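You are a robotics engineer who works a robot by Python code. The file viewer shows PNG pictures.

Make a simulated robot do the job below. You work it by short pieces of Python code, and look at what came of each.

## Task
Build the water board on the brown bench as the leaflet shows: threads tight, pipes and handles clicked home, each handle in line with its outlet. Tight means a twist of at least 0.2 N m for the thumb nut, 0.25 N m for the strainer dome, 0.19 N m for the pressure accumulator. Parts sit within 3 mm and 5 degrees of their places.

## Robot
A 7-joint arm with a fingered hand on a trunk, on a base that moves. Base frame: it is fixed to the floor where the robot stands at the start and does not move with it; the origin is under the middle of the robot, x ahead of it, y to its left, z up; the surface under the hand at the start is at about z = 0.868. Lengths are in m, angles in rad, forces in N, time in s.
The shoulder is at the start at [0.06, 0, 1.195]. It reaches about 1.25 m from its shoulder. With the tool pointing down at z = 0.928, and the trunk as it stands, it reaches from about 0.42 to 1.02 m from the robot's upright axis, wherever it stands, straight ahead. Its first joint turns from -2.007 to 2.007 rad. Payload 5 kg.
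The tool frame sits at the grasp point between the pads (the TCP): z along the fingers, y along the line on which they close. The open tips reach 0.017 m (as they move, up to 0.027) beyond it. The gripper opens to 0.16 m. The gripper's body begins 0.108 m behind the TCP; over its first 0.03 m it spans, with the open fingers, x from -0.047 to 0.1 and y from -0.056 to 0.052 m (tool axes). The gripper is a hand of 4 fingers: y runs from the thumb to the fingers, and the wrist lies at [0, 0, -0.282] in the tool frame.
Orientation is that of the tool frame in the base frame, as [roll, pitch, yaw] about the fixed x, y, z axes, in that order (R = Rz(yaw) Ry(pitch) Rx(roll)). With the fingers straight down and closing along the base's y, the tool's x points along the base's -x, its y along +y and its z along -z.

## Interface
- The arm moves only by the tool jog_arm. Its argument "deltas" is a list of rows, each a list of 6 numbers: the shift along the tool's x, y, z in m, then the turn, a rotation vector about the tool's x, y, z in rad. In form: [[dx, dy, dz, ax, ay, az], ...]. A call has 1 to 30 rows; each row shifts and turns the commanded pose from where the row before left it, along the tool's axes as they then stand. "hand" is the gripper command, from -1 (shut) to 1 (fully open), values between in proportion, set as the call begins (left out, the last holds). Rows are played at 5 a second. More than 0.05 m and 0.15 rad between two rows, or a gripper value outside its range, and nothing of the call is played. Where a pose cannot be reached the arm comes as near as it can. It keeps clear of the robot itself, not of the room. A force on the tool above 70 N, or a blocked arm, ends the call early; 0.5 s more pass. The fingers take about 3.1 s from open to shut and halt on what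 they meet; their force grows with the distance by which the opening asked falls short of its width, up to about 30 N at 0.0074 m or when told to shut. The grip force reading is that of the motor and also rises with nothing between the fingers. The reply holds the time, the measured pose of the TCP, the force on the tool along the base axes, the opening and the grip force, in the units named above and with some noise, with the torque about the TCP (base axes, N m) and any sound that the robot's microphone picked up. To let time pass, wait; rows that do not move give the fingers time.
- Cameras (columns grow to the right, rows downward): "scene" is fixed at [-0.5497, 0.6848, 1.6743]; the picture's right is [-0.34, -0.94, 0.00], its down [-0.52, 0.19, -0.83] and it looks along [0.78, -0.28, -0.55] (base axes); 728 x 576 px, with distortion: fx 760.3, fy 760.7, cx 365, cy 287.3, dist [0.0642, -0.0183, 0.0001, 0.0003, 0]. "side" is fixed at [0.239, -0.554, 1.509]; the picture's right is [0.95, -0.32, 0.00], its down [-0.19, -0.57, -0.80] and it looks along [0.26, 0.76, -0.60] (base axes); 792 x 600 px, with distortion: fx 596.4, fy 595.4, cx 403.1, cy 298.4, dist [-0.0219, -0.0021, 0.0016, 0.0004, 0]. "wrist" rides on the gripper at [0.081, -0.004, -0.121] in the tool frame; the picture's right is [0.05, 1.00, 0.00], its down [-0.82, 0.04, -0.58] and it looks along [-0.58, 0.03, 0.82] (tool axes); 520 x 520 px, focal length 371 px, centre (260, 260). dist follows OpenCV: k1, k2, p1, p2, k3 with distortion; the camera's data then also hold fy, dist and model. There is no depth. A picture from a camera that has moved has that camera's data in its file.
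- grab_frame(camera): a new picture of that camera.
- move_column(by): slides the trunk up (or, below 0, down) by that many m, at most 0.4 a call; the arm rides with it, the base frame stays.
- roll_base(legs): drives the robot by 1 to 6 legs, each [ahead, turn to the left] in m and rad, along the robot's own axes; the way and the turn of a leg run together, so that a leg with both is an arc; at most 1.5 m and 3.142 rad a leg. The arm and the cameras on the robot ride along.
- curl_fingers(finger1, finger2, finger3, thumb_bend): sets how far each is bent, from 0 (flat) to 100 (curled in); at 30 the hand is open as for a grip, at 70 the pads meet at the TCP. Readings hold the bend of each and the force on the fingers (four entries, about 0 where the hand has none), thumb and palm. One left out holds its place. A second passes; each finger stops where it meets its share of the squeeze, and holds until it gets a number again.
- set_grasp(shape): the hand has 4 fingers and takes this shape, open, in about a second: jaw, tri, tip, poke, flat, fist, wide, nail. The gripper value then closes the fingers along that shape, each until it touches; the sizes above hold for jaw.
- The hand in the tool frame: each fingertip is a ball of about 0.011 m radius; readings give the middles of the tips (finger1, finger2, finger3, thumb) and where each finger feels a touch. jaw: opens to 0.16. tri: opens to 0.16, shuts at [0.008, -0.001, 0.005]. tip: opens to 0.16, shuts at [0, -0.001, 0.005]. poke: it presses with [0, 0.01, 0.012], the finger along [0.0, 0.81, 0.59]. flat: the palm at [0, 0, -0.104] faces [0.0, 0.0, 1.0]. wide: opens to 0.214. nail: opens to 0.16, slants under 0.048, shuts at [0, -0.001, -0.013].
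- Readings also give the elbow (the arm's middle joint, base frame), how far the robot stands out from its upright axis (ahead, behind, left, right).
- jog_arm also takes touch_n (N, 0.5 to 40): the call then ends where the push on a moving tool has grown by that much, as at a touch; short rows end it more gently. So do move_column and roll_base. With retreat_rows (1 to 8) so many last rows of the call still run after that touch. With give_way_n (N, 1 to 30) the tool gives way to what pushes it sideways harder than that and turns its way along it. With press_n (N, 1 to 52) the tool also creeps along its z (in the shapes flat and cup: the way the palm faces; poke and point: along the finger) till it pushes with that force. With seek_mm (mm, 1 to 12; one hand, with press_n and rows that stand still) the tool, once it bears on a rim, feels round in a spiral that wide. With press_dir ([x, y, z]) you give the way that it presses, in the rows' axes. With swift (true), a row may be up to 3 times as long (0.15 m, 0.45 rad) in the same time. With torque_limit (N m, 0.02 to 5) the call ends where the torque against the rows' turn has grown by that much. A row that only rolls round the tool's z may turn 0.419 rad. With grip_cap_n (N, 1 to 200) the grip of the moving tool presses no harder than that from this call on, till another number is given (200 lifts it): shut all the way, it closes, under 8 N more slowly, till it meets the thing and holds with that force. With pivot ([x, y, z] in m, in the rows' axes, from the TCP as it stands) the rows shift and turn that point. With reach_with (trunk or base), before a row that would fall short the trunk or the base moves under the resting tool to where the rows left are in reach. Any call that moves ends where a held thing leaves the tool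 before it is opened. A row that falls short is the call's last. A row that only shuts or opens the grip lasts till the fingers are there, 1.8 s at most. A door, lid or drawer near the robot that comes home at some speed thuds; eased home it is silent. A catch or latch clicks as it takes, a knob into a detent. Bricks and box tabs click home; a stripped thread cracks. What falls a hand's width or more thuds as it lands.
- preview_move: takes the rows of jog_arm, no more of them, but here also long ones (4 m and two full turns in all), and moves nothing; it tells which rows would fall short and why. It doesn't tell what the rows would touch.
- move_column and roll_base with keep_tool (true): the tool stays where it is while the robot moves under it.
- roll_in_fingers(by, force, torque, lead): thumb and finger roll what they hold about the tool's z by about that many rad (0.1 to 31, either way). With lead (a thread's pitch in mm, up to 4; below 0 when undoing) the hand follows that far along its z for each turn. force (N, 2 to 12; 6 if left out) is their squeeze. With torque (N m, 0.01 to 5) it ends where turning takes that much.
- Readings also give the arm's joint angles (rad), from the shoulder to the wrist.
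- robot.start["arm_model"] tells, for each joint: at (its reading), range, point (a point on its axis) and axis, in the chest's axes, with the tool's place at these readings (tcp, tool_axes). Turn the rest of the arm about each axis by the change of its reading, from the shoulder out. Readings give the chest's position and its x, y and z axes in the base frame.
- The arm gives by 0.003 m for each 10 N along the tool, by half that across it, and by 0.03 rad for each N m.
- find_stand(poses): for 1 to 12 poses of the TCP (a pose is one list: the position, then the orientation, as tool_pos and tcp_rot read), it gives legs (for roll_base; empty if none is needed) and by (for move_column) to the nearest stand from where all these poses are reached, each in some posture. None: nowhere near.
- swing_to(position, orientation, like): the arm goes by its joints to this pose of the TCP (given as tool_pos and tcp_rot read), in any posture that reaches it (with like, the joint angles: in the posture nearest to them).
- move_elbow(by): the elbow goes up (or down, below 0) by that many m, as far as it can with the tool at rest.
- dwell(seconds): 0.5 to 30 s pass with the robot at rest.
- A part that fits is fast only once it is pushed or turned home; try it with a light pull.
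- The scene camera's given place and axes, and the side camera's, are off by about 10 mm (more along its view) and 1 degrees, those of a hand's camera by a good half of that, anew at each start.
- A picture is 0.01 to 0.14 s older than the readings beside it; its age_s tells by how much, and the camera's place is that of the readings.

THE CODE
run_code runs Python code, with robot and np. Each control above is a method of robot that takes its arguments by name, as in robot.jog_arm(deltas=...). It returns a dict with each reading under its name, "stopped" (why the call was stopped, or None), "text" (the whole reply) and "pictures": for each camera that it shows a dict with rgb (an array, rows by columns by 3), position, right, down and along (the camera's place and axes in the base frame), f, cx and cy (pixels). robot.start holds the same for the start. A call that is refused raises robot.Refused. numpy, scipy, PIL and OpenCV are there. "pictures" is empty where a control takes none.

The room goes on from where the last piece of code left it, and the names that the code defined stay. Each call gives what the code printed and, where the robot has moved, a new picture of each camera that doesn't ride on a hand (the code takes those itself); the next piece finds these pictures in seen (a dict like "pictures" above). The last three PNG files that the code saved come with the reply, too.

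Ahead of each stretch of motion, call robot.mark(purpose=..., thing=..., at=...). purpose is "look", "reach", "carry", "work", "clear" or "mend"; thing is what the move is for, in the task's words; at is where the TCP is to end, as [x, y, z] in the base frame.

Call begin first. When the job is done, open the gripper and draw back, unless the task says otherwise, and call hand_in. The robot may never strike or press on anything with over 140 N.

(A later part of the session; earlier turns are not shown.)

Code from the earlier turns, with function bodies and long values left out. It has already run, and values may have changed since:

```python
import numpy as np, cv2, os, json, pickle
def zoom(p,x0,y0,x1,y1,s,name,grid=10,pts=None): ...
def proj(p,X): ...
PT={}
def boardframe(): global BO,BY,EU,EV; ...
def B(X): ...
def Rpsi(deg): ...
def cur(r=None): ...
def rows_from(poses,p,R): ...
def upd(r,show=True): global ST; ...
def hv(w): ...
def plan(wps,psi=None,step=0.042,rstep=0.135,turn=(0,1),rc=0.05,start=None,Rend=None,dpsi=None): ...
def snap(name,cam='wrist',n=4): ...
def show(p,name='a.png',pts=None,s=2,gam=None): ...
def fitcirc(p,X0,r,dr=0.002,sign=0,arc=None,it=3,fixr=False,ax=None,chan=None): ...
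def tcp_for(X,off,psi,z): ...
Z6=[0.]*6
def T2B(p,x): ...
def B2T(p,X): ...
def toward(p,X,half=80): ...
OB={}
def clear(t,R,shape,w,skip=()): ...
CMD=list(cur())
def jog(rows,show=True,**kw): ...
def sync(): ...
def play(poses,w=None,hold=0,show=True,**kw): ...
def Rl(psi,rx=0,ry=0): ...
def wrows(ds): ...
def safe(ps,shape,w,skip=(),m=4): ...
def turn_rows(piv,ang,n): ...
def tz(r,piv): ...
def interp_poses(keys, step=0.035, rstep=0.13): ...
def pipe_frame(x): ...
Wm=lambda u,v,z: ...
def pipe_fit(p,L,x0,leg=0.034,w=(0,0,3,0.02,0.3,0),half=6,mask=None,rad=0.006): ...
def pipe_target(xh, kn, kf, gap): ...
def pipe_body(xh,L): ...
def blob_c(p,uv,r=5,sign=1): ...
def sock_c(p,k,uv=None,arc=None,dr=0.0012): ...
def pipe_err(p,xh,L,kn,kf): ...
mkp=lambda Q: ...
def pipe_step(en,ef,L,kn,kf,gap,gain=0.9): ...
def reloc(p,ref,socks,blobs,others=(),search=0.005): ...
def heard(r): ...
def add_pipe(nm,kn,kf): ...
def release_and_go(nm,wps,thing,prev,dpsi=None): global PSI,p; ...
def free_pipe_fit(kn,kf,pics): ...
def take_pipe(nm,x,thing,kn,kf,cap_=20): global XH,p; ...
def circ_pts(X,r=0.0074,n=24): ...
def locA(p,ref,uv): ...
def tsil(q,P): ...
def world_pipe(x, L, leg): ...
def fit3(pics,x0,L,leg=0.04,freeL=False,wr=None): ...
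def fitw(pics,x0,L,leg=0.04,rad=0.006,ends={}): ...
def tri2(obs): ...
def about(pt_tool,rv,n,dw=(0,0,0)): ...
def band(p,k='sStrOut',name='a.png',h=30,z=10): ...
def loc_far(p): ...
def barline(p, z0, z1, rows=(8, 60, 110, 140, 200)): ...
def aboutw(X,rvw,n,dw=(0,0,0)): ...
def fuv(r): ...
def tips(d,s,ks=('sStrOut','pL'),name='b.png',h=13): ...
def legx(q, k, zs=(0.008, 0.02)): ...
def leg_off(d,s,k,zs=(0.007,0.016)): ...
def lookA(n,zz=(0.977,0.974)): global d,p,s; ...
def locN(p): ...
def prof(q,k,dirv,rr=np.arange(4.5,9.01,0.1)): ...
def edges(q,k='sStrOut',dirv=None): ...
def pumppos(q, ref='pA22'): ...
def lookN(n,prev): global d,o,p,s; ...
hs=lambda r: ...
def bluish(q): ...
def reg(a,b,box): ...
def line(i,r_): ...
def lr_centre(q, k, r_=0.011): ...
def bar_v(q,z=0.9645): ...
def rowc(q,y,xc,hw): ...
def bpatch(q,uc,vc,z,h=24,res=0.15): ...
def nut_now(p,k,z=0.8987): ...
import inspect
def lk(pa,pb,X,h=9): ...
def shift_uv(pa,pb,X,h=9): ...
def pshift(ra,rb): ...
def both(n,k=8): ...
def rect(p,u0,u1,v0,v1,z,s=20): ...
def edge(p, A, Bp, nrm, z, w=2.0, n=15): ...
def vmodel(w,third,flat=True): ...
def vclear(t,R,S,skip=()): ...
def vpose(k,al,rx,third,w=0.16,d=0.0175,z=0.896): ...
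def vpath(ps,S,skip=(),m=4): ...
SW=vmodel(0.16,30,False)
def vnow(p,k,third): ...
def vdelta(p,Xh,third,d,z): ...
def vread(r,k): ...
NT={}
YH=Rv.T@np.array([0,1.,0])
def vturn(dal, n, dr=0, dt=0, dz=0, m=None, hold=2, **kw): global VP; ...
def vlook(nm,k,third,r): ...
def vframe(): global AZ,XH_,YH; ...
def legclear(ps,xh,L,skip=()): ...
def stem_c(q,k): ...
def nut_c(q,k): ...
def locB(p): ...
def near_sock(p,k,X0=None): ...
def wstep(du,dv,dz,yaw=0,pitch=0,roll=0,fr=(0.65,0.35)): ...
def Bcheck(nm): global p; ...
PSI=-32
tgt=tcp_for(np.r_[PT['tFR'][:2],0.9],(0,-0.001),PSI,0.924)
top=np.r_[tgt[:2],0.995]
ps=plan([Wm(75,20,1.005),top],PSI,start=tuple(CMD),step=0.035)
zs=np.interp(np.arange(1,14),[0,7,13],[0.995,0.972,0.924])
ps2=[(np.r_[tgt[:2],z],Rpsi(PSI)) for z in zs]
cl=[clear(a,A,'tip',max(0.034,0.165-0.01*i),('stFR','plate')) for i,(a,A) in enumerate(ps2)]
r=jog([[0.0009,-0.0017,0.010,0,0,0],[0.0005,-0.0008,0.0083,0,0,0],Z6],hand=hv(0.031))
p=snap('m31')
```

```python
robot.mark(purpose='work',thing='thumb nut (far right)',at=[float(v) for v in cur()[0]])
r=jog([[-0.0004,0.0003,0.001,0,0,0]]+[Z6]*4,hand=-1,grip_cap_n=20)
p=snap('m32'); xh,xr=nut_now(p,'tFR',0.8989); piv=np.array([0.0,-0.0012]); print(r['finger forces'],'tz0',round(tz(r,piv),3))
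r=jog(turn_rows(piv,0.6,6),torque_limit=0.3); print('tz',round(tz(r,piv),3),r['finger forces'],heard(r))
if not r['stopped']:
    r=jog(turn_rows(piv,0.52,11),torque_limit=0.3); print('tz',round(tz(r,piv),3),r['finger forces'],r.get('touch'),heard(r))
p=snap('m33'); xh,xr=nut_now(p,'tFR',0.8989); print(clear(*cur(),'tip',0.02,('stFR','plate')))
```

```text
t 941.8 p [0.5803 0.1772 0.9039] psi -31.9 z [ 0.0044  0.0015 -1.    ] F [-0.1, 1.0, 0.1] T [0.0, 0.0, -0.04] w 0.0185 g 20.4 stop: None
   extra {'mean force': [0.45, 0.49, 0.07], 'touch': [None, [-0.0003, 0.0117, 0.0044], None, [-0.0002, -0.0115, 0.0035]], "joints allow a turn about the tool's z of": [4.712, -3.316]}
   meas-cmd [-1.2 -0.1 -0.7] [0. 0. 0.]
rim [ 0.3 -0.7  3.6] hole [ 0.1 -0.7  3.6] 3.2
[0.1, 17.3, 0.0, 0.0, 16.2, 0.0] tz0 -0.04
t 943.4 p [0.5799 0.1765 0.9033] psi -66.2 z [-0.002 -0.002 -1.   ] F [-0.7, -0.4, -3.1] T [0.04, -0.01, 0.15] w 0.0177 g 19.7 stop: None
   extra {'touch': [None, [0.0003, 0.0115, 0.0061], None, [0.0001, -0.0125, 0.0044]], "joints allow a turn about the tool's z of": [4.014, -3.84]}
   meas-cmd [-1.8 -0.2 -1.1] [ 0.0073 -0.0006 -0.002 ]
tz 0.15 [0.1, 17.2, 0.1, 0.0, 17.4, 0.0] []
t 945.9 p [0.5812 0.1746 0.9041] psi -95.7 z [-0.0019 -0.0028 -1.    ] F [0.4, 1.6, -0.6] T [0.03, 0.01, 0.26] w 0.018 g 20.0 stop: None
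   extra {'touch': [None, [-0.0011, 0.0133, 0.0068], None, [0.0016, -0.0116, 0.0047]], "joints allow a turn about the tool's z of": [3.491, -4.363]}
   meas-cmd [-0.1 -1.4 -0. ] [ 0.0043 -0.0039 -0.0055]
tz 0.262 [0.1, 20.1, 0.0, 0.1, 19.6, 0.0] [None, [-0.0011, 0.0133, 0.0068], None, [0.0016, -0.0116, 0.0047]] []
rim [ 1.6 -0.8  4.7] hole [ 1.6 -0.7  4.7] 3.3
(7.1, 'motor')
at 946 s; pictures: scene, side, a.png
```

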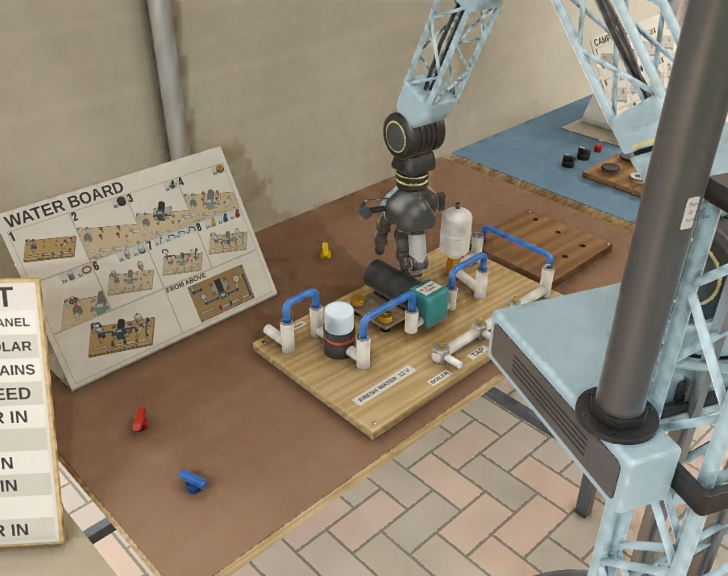

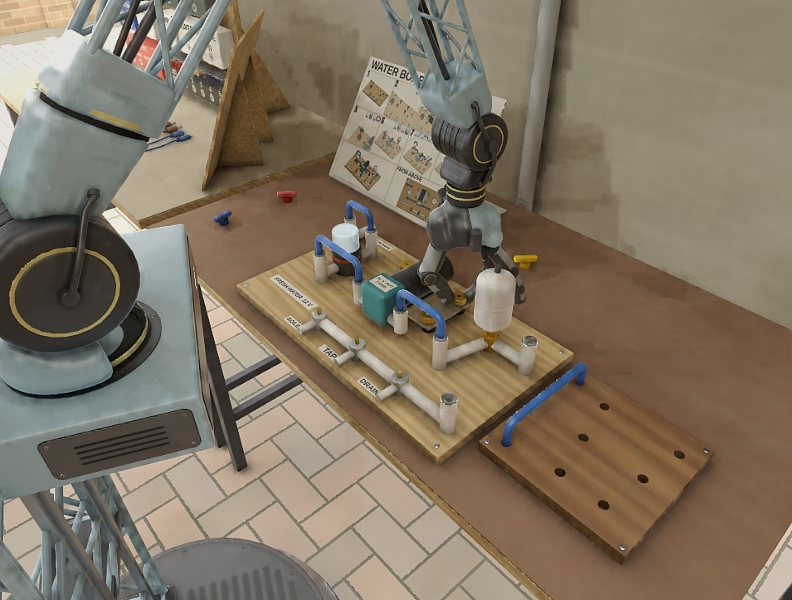

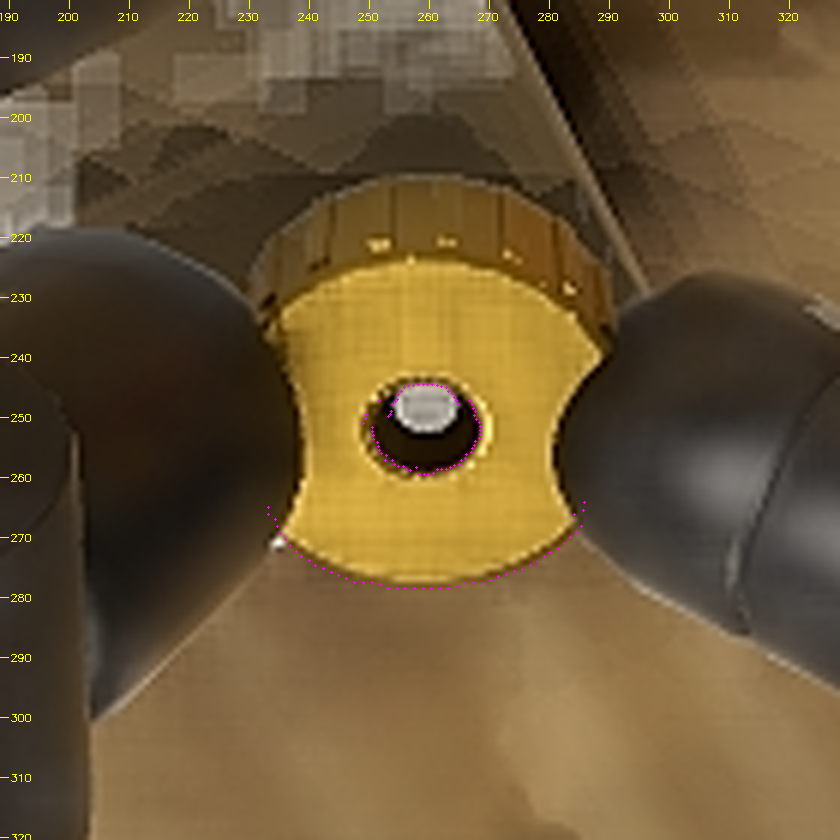

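```python
def tavg(n=10,f=None):
    rs=[robot.grab_frame(camera='wrist') for i in range(n)]
    if 'ft_torque' not in rs[0]: print(rs[0].keys()); return
    T=np.array([q['ft_torque'] for q in rs]); F=np.array([q['wrist_force'] for q in rs]); print('T',T.mean(0).round(3),T.std(0).round(3),'F',F.mean(0).round(2),rs[-1]['time']); return T.mean(0),F.mean(0)
tavg()
```

```text
dict_keys(['stopped', 'text', 'taken', 'pictures'])
at 946 s; pictures: none, as the robot has not moved
```

```python
r=jog(turn_rows(piv,0.055,2)); print('tz',round(tz(r,piv),3),r['finger forces'],heard(r))
```

```text
t 946.6 p [0.5815 0.1743 0.9042] psi -98.9 z [-0.0001 -0.003  -1.    ] F [-1.5, 4.0, -0.1] T [0.05, 0.04, 0.28] w 0.018 g 20.1 stop: None
   extra {'touch': [None, [-0.0009, 0.0119, 0.0063], None, [0.003, -0.0119, 0.0046]], "joints allow a turn about the tool's z of": [3.491, -4.538]}
   meas-cmd [ 0.2 -1.3  0.1] [ 0.0013 -0.003  -0.0031]
tz 0.284 [0.0, 18.9, 0.0, 0.1, 20.3, 0.0] []
at 947 s; pictures: scene, side
```

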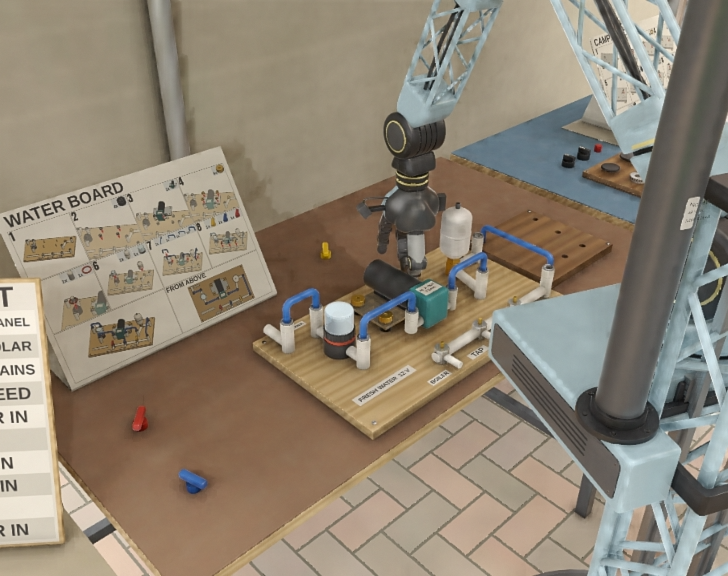

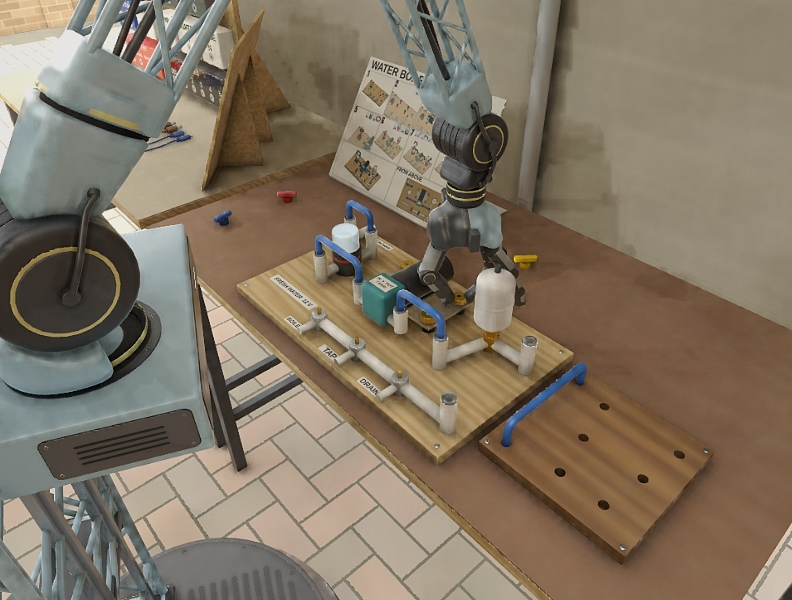

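```python
t,R=CMD[0].copy(),CMD[1].copy(); PSI=-40
tgt=tcp_for(np.r_[PT['tFL'][:2],0.9],(0,-0.001),PSI,0.924)
robot.mark(purpose='reach',thing='thumb nut (far left)',at=[float(tgt[0]),float(tgt[1]),0.9045])
ps=plan([t+[0,0,0.078],np.r_[tgt[:2],t[2]+0.078],tgt],PSI,step=0.033,turn=(0.08,0.75),rc=0.03,start=(t,R))
print([clear(a,A,'tip',0.032,('stFL','stFR','plate')) for a,A in ps]); safe(ps,'tip',0.032,('stFL','stFR','plate'),4)
print([(q,clear(np.r_[tgt[:2],0.904],Rpsi(q),'tip',0.02,('stFL','plate'))) for q in (-36,-40,-100,-104,-108)])
r=jog([Z6]*2+rows_from(ps,*CMD)+[Z6],hand=hv(0.033)); print(heard(r))
p=snap('m34'); xh,xr=nut_now(p,'tFL',0.8989); show(p,'b.png')
```

```text
[(7.5, 'motor'), (16.1, 'motor'), (27.9, 'motor'), (34.2, 'motor'), (29.3, 'motor'), (22.9, 'motor'), (20.2, 'motor'), (21.7, 'motor'), (26.9, 'motor'), (27.8, 'motor'), (14.4, 'motor'), (10.7, 'motor')]
clearance (4.5, 'motor')
[(-36, (4.6, 'motor')), (-40, (6.9, 'motor')), (-100, (8.2, 'motorend')), (-104, (4.5, 'motorend')), (-108, (1.1, 'motorend'))]
t 951.8 p [0.5308 0.2971 0.9269] psi -40.4 z [-0.001  -0.0012 -1.    ] F [-0.8, -0.9, -0.8] T [0.02, -0.04, 0.0] w 0.0339 g 0.2 stop: None
   extra {"joints allow a turn about the tool's z of": [4.363, -3.665]}
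   meas-cmd [ 1.1 -1.7  2.9] [0.0016 0.     0.0065]
[]
rim [ 2.  -1.8 25.9] hole [ 1.8 -2.  25.9] 3.2
at 952 s; pictures: scene, side, a.png, b.png
```

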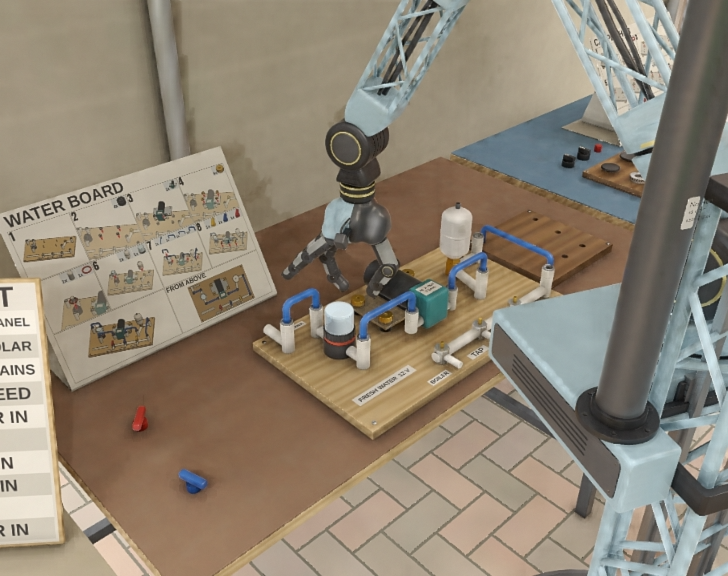

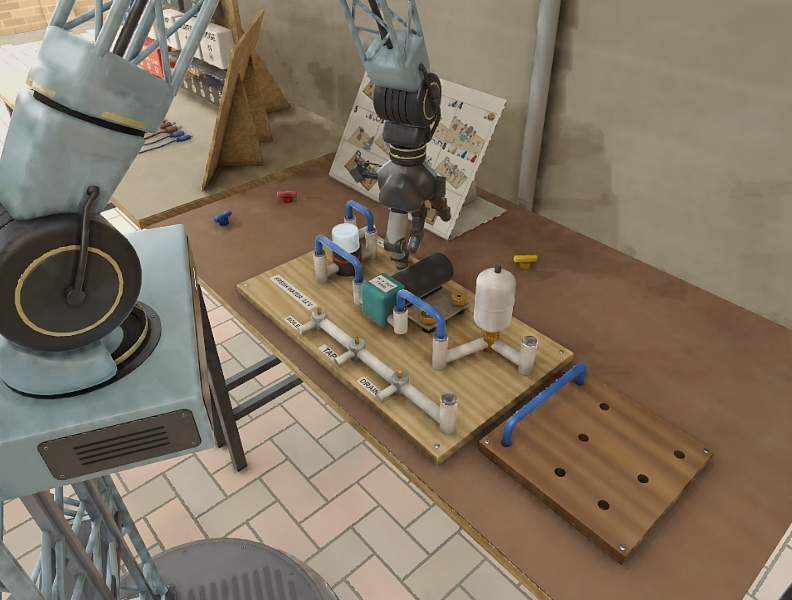

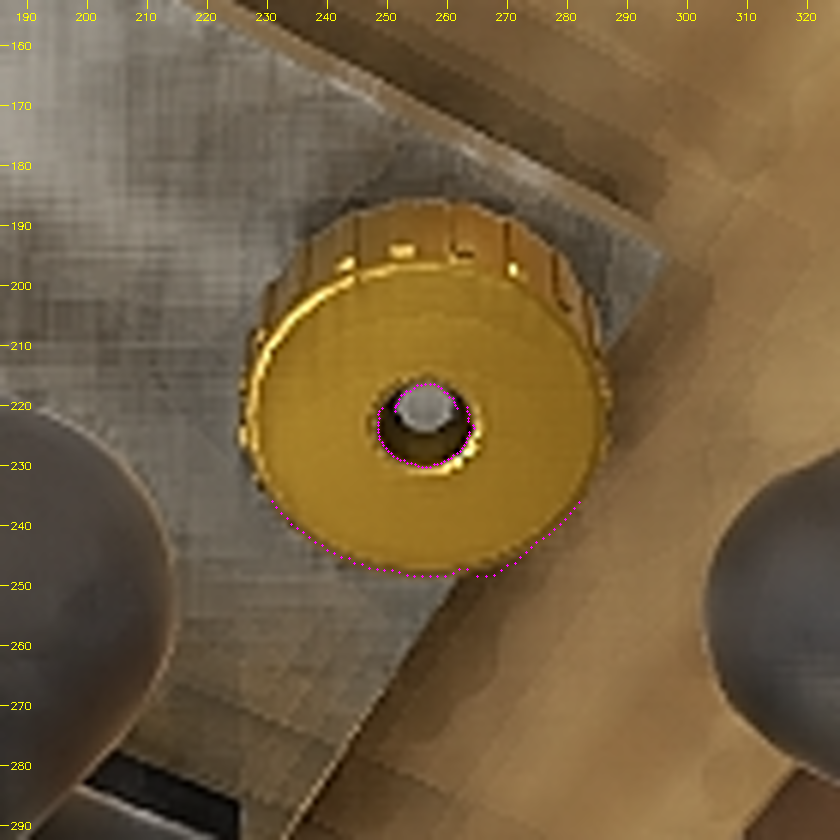

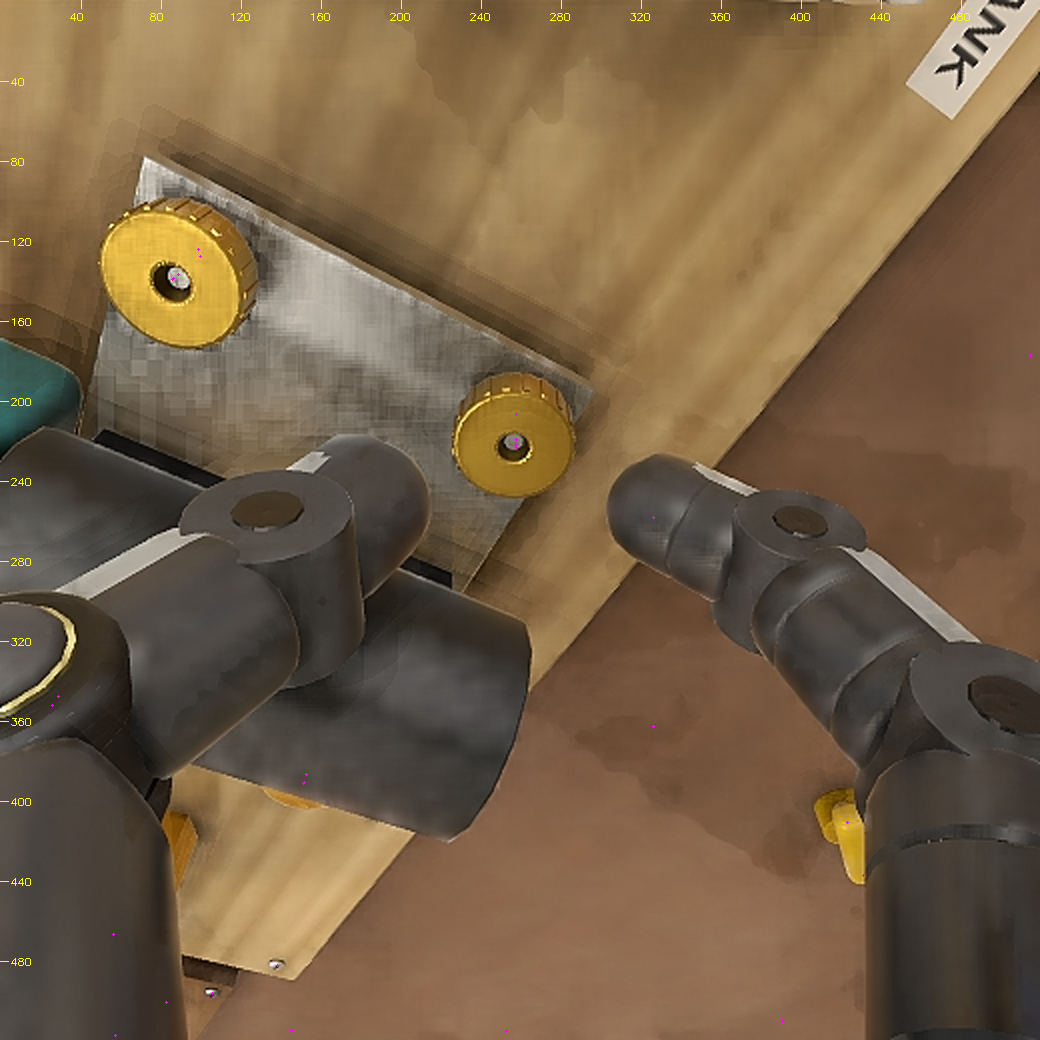

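```python
sync()
r=jog([[0.0007,-0.0005,0.012,0,0,0],[0.0004,-0.0003,0.0098,0,0,0],Z6],hand=hv(0.031))
p=snap('m35'); xh,xr=nut_now(p,'tFL',0.8989); zt=(xh[2]+cur()[0][2]-0.8989)/2; xx=xh[0]-0.64*(zt-xh[2]); print('z',zt,'x',xx)
assert abs(xx)<0.0025 and abs(xh[1]+0.001)<0.002 and 0.002<zt<0.008
robot.mark(purpose='work',thing='thumb nut (far left)',at=[float(v) for v in cur()[0]])
r=jog([[xx*0.7,(xh[1]+0.001)*0.7,(zt-0.005)*0.7,0,0,0]]+[Z6]*4,hand=-1,grip_cap_n=20)
p=snap('m36'); xh,xr=nut_now(p,'tFL',0.8989); piv=np.array([0.0,-0.0012]); print(r['finger forces'],'tz0',round(tz(r,piv),3))
r=jog(turn_rows(piv,0.6,6),torque_limit=0.3); print('tz',round(tz(r,piv),3),r['finger forces'],heard(r))
if not r['stopped']:
    r=jog(turn_rows(piv,0.5,10),torque_limit=0.3); print('tz',round(tz(r,piv),3),r['finger forces'],r.get('touch'),heard(r))
p=snap('m37'); xh,xr=nut_now(p,'tFL',0.8989); print(clear(*cur(),'tip',0.02,('stFL','plate')))
```

```text
t 953.0 p [0.5295 0.2989 0.9043] psi -40.4 z [-0.001  -0.0012 -1.    ] F [0.3, 0.0, 0.4] T [-0.02, 0.01, 0.0] w 0.0313 g 0.1 stop: None
   extra {"joints allow a turn about the tool's z of": [4.363, -3.665]}
   meas-cmd [ 0.1  1.7 -0.8] [0. 0. 0.]
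rim [ 0.3 -1.6  3.5] hole [-0.  -1.6  3.5] 3.3
z 0.004436281047616841 x -0.0006314551770402681
t 954.9 p [0.5294 0.2984 0.9041] psi -40.4 z [-0.0003 -0.0003 -1.    ] F [0.2, 0.0, 0.2] T [-0.02, 0.0, -0.03] w 0.0176 g 19.7 stop: None
   extra {'mean force': [0.17, 0.51, 0.4], 'touch': [None, [0.0004, 0.0121, 0.0045], None, [-0.0001, -0.0117, 0.0037]], "joints allow a turn about the tool's z of": [4.363, -3.665]}
   meas-cmd [-0.1  1.4 -1.2] [-0.0012  0.      0.    ]
rim [ 0.5 -1.2  3.3] hole [ 0.2 -1.3  3.3] 3.3
[0.0, 16.8, 0.0, 0.0, 16.1, 0.0] tz0 -0.03
t 956.5 p [0.53   0.2983 0.9025] psi -74.5 z [-0.0001  0.002  -1.    ] F [1.4, 2.6, 0.4] T [0.02, 0.0, 0.14] w 0.0166 g 19.8 stop: None
   extra {'touch': [None, [0.0005, 0.013, 0.0054], None, [-0.001, -0.0125, 0.0041]], "joints allow a turn about the tool's z of": [3.665, -4.363]}
   meas-cmd [ 0.1  1.6 -2.5] [-0.0015  0.0027 -0.004 ]
tz 0.143 [0.1, 17.3, 0.0, 0.1, 15.5, 0.0] []
t 958.8 p [0.5296 0.2975 0.9039] psi -102.9 z [-0.0018 -0.0006 -1.    ] F [0.8, 2.8, 0.7] T [-0.01, -0.01, 0.27] w 0.0162 g 20.3 stop: None
   extra {'touch': [None, [-0.0009, 0.0113, 0.0054], None, [0.0003, -0.0121, 0.0034]], "joints allow a turn about the tool's z of": [3.142, -4.712]}
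   meas-cmd [-0.3  1.  -0.5] [ 0.001  -0.0006 -0.007 ]
tz 0.274 [0.0, 19.0, 0.0, 0.0, 17.6, 0.0] [None, [-0.0009, 0.0113, 0.0054], None, [0.0003, -0.0121, 0.0034]] []
rim [-0.5 -0.8  5.5] hole [-0.5 -0.9  5.5] 3.5
(5.0, 'motorend')
at 959 s; pictures: scene, side, a.png
```

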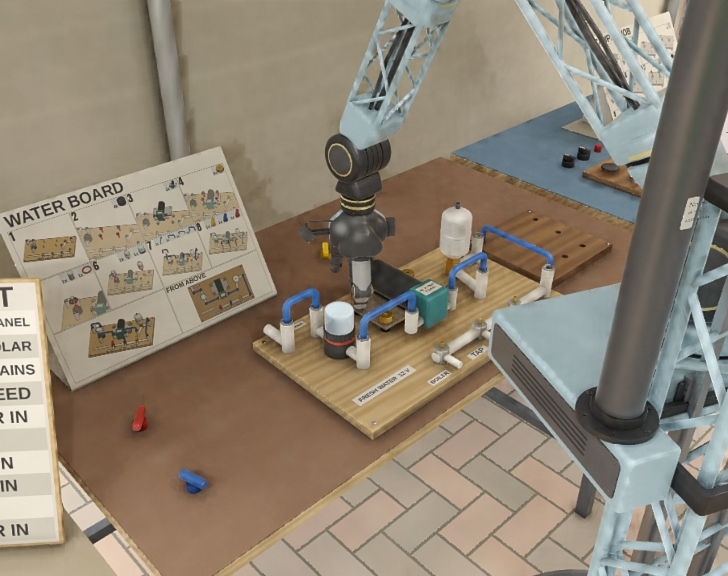

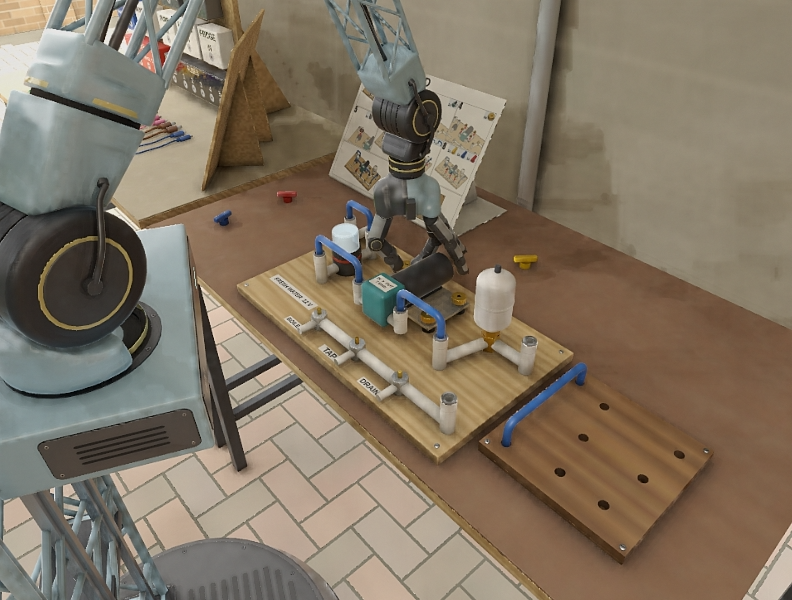

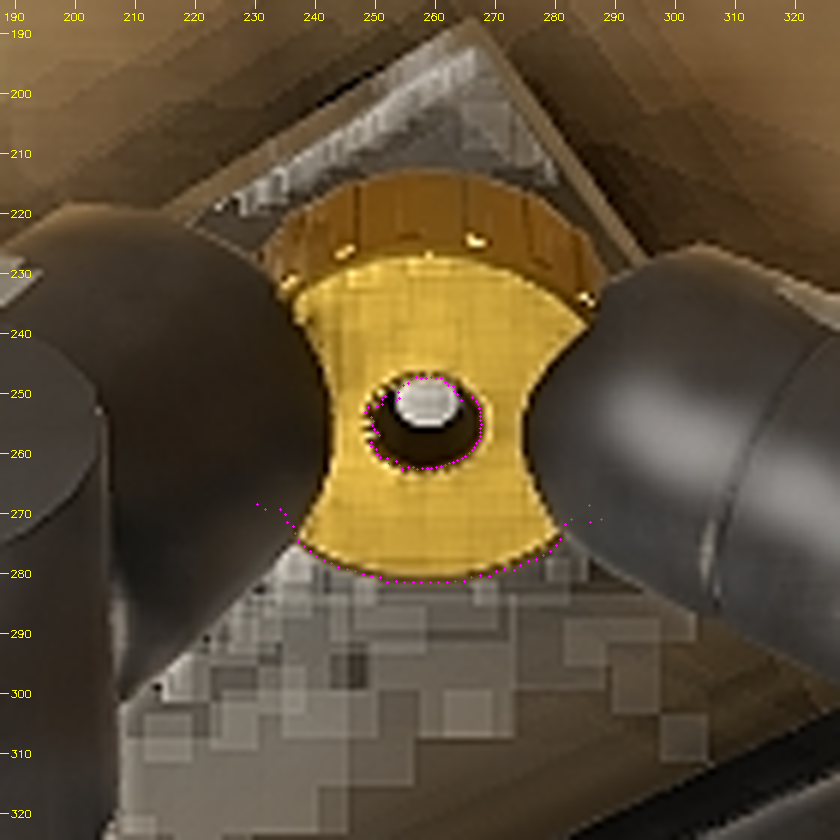

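```python
t,R=CMD[0].copy(),CMD[1].copy()
robot.mark(purpose='reach',thing='thumb nut (near left)',at=[float(v) for v in vpose('stNL',139,15,30)[0]])
hov=vpose('stNL',139,15,30,d=0.027,z=0.896+0.022)
mid=(Wm(-40,30,1.02),Rl(-40,10))
ps=interp_poses([(t,R),(t+[0,0,0.06],Rpsi(-92)),mid],rstep=0.14)
print([clear(a,A,'tip',0.032,('stFL','plate')) for a,A in ps]); safe(ps,'tip',0.032,('stFL','plate'),2.5)
print(clear(*mid,'tip',0.16),vclear(*mid,SW))
ps2=interp_poses([mid,(hov[0]+[0,0,0.055]+EV*0.012,hov[1]),(hov[0]+[0,0,0.02]+EV*0.003,hov[1]),hov],step=0.025)
cl=[vclear(a,A,SW,('stNL','plate'))[:2] for a,A in ps2]; print(cl); assert min(cl)[0]>6
r=jog([Z6]*2+rows_from(ps,*CMD),hand=hv(0.033)); print(heard(r))
r=upd(robot.set_grasp(shape='jaw')); r=play(ps2,hold=1)
p=snap('m38',n=6); show(p,'a.png')
```

```text
[(11.3, 'motorend'), (24.4, 'motorend'), (35.1, 'motorend'), (44.9, 'motorend'), (53.4, 'motorend'), (60.3, 'motorend'), (59.8, 'head'), (55.8, 'pipeA'), (52.1, 'pipeA'), (49.2, 'pipeC')]
clearance (9.0, 'motorend')
(49.2, 'pipeC') (51.7, 'pipeC', (30, 91, 6))
[(50.5, 'pipeC'), (42.4, 'dome'), (31.3, 'dome'), (24.2, 'dome'), (14.7, 'dome'), (6.1, 'dome'), (6.7, 'dome')]
t 963.5 p [0.4801 0.2481 1.0176] psi -40.1 z [-0.1107 -0.1313 -0.9851] F [0.9, -0.2, -0.3] T [0.03, 0.0, -0.01] w 0.0329 g 0.0 stop: None
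   extra {"joints allow a turn about the tool's z of": [4.363, -3.665]}
   meas-cmd [-0.  -0.6 -2.4] [-0.0019  0.0004  0.0024]
[]
t 964.4 p [0.4798 0.2487 1.0176] psi -40.1 z [-0.1107 -0.1313 -0.9851] F [-0.5, -0.2, 0.4] T [0.02, -0.02, 0.01] w 0.1591 g 0.0 stop: None
t 966.3 p [0.4277 0.2189 0.9471] psi -17.9 z [-0.0793 -0.2462 -0.966 ] F [-0.5, 0.0, 0.3] T [0.01, -0.03, 0.02] w 0.1597 g 0.0 stop: None
   extra {"joints allow a turn about the tool's z of": [4.712, -3.491]}
   meas-cmd [-2.4  1.4 -0.2] [-0.0002  0.0007  0.0026]
   err mm [-2.4  1.4 -0.2] rows 7
at 966 s; pictures: scene, side, a.png
```

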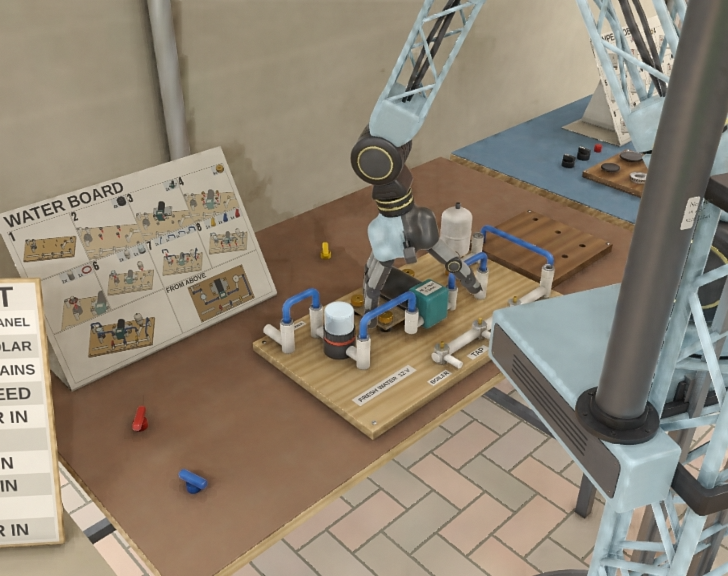

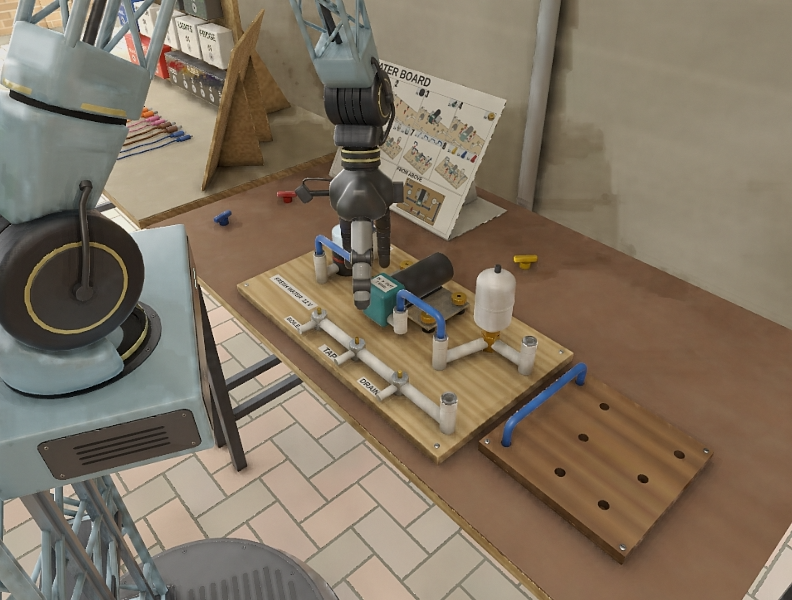

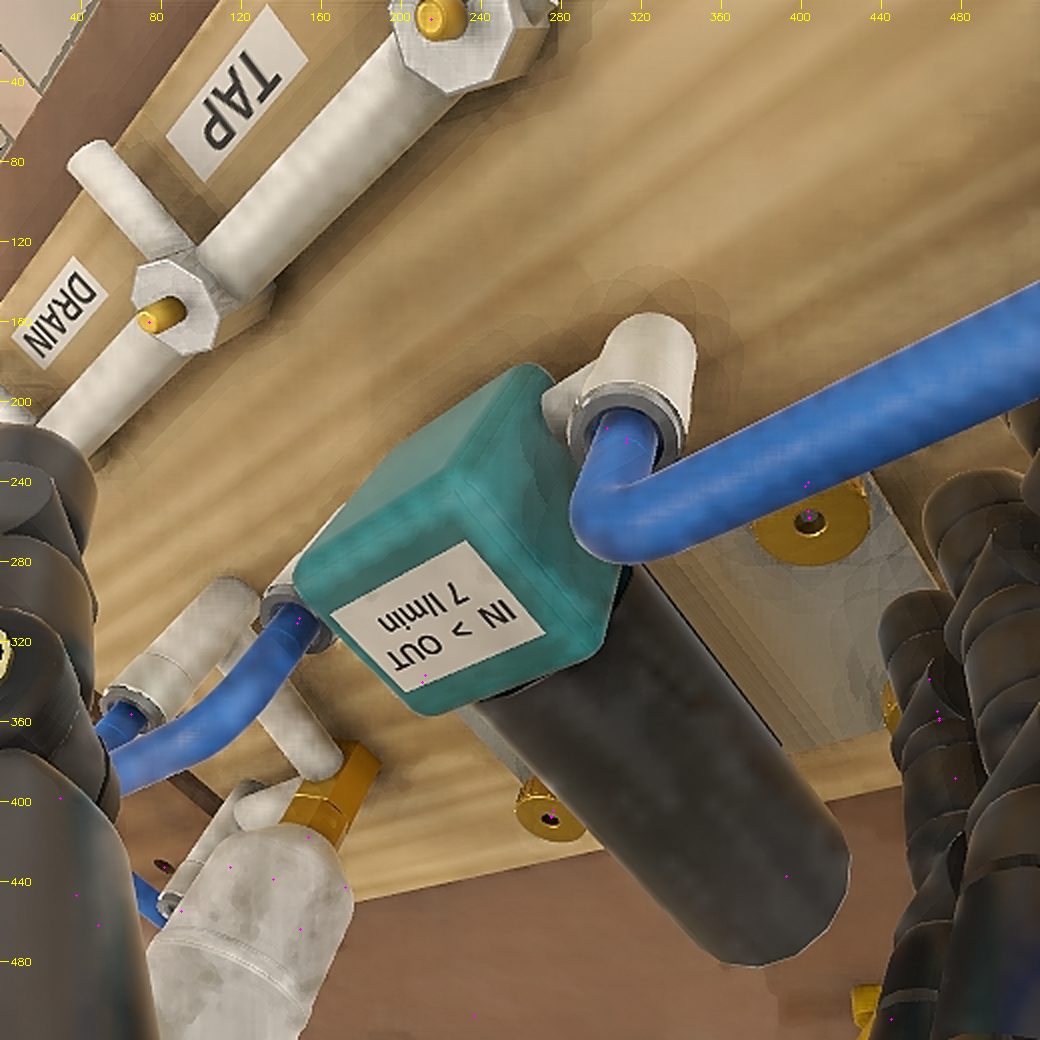

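```python
def vnow2(p,k,third):
    X0=np.r_[PT[k][:2],0.8989]; a=toward(p,X0,0)[0]
    Xr,r2,res2,E2=fitcirc(p,X0,0.0127,dr=0.003,chan=(-0.3,-1,1.2),it=4,arc=(a+115,a+245),fixr=True)
    u=proj(p,Xr); zoom(p,u[0]-60,u[1]-60,u[0]+60,u[1]+60,7,'b.png',pts=E2)
    tp=np.array(p['tips'])
    for i in ((0,1) if third<0 else (1,2)):
        c=T2B(p,tp[i]); d=B(c)-B(Xr); print('finger',i+1,'angle %.0f dist %.1f z %.4f'%(np.degrees(np.arctan2(d[1],d[0]))%360,np.hypot(*d[:2]),c[2]))
    print('rim',np.round(B(Xr),1),round(res2*1000,2)); return Xr
Xh=vnow2(p,'stNL',30)
assert np.linalg.norm(Xh[:2]-PT['stNL'][:2])<0.003
sync(); y=vframe(); dl,_=vdelta(p,Xh,30,0.0205,0.8960); print(np.round(dl*1000,1))
VP=B2T(p,Xh)-CMD[1].T@dl; print(VP)
r=jog(wrows([np.r_[dl[:2]*0.3,dl[2]*0.4],np.r_[dl[:2]*0.4,dl[2]*0.4],np.r_[dl[:2]*0.3,dl[2]*0.2]]))
robot.mark(purpose='work',thing='thumb nut (near left)',at=[float(v) for v in vpose('stNL',84,15,30)[0]])
r=vturn(0,3,dr=0.010,hold=1); NT['stNL']=VP-0.003*YH; vread(r,'stNL'); print(vclear(*cur(),SW,('stNL','plate')))
if min(r['finger forces'][1:3])>1 and r['finger forces'][0]<0.5:
    r=vturn(-30,6,dr=0.001); p=vlook('m39','stNL',30,r); print(r['fingertips'])
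```

```text
finger 2 angle 171 dist 32.8 z 0.9161
finger 3 angle 116 dist 31.1 z 0.9174
rim [-65.8  23.2 898.9] 0.03
[  0.3  -7.9 -20.9]
[-0.015   0.0705  0.0085]
t 967.2 p [0.4293 0.2105 0.9272] psi -17.8 z [-0.0817 -0.2474 -0.9655] F [-0.1, -0.1, -0.1] T [-0.01, -0.01, 0.0] w 0.1597 g 0.0 stop: None
   extra {"joints allow a turn about the tool's z of": [4.712, -3.491]}
   meas-cmd [ 1.3 -0.5  1. ] [ 0.002   0.0019 -0.0005]
t 968.5 p [0.4286 0.2027 0.9255] psi -17.6 z [-0.0757 -0.2422 -0.9673] F [1.6, 4.9, -0.8] T [0.11, -0.01, 0.09] w 0.1598 g 0.0 stop: None
   extra {'touch': [None, [-0.0042, 0.0874, 0.0048], [-0.0219, 0.0876, 0.0055], None], "joints allow a turn about the tool's z of": [4.712, -3.491]}
   meas-cmd [ 3.3  1.4 -1. ] [-0.0055 -0.0027 -0.0044]
al 139 Frad 5.2 Ftan -0.0 Fz -0.8 twist 0.016 [0.1, 4.4, 1.1] [(2, [-4.2, 87.4, 4.8]), (3, [-21.9, 87.6, 5.5])] []
(8.6, 'pipeA', (30, 76, -64))
t 970.6 p [0.3997 0.2308 0.9264] psi -46.6 z [-0.1865 -0.1693 -0.9678] F [1.6, 8.0, 0.4] T [0.21, -0.06, 0.43] w 0.1598 g 0.1 stop: None
   extra {'mean force': [2.31, 8.45, -0.63], 'touch': [None, [-0.0069, 0.0839, 0.0072], [-0.0251, 0.0845, 0.0064], None], "joints allow a turn about the tool's z of": [4.189, -4.014]}
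   meas-cmd [3.2 2.  0.2] [-0.0063 -0.0006 -0.0198]
finger 2 angle 161 dist 20.4 z 0.8961
finger 3 angle 67 dist 19.7 z 0.8975
hole [-66.1  23.  898.7] 3.3 rim [-66.2  22.6 898.7]
al 110 Frad 7.5 Ftan 4.6 Fz -0.6 twist -0.014 [0.0, 6.7, 3.7] [(2, [-6.9, 83.9, 7.2]), (3, [-25.1, 84.5, 6.4])] []
[[0.0297, 0.0909, 0.0061], [-0.0001, 0.0895, 0.007], [-0.0293, 0.0905, 0.0051], [0.0, -0.0928, 0.005]]
at 971 s; pictures: scene, side, b.png
```

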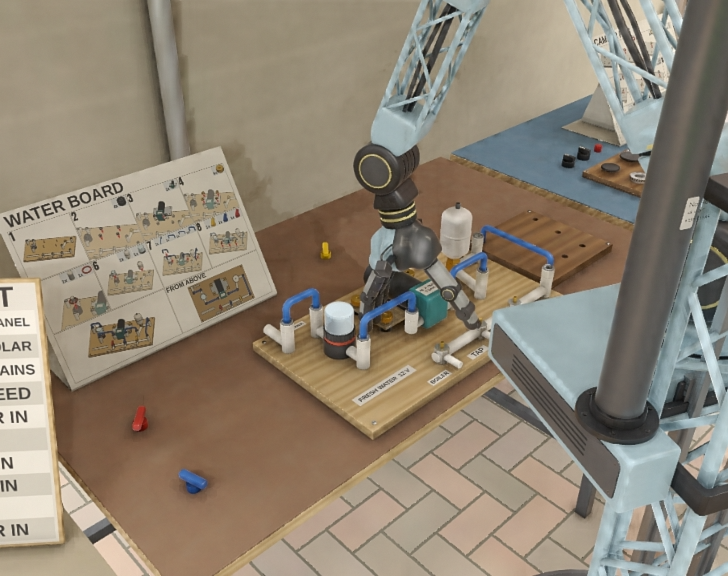

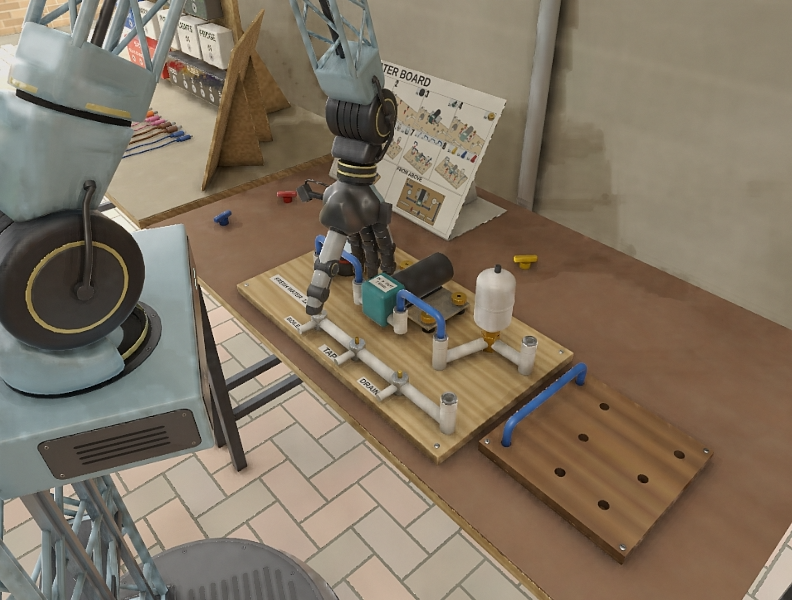

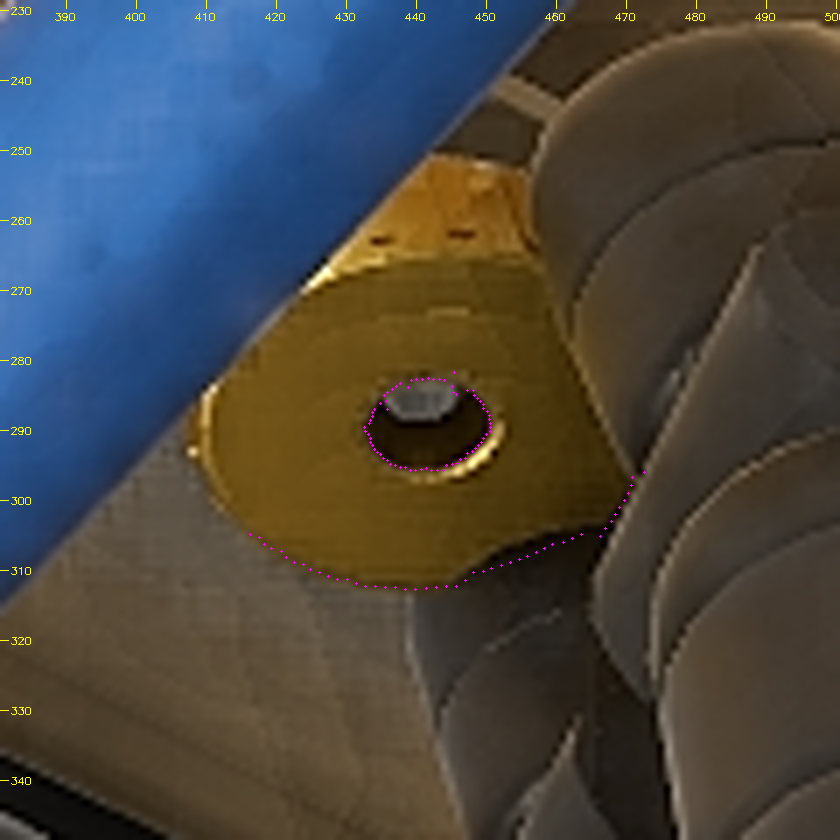

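```python
r=vturn(-26,5,dr=0.001,dt=0.001); p=vlook('m40','stNL',30,r); print(r['fingertips'],r['wrist_force'],r['ft_torque'],vclear(*cur(),SW,('stNL','plate')))
```

```text
t 972.2 p [0.3898 0.2641 0.9251] psi -73.4 z [-0.2442 -0.0727 -0.967 ] F [6.3, 2.1, -0.1] T [0.08, -0.13, 0.19] w 0.1596 g 0.1 stop: None
   extra {'mean force': [6.06, 3.21, -0.56], 'touch': [None, [-0.0065, 0.0841, 0.0058], [-0.0256, 0.0849, 0.0064], None], "joints allow a turn about the tool's z of": [3.665, -4.363]}
   meas-cmd [ 4.9  0.7 -1.3] [-0.0027 -0.0027 -0.0006]
finger 2 angle 133 dist 20.1 z 0.8981
finger 3 angle 38 dist 20.2 z 0.8988
hole [-65.7  22.5 898.7] 1.8 rim [-64.6  20.9 898.7]
al 83 Frad 6.7 Ftan 1.3 Fz -0.6 twist 0.076 [0.1, 4.1, 5.7] [(2, [-6.5, 84.1, 5.8]), (3, [-25.6, 84.9, 6.4])] []
[[0.0297, 0.0909, 0.0061], [0.0003, 0.0897, 0.006], [-0.0293, 0.0905, 0.0051], [0.0, -0.0928, 0.005]] [6.3, 2.1, -0.1] [0.08, -0.13, 0.19] (6.5, 'motor', (-30, 98, -16))
at 972 s; pictures: scene, side, b.png
```

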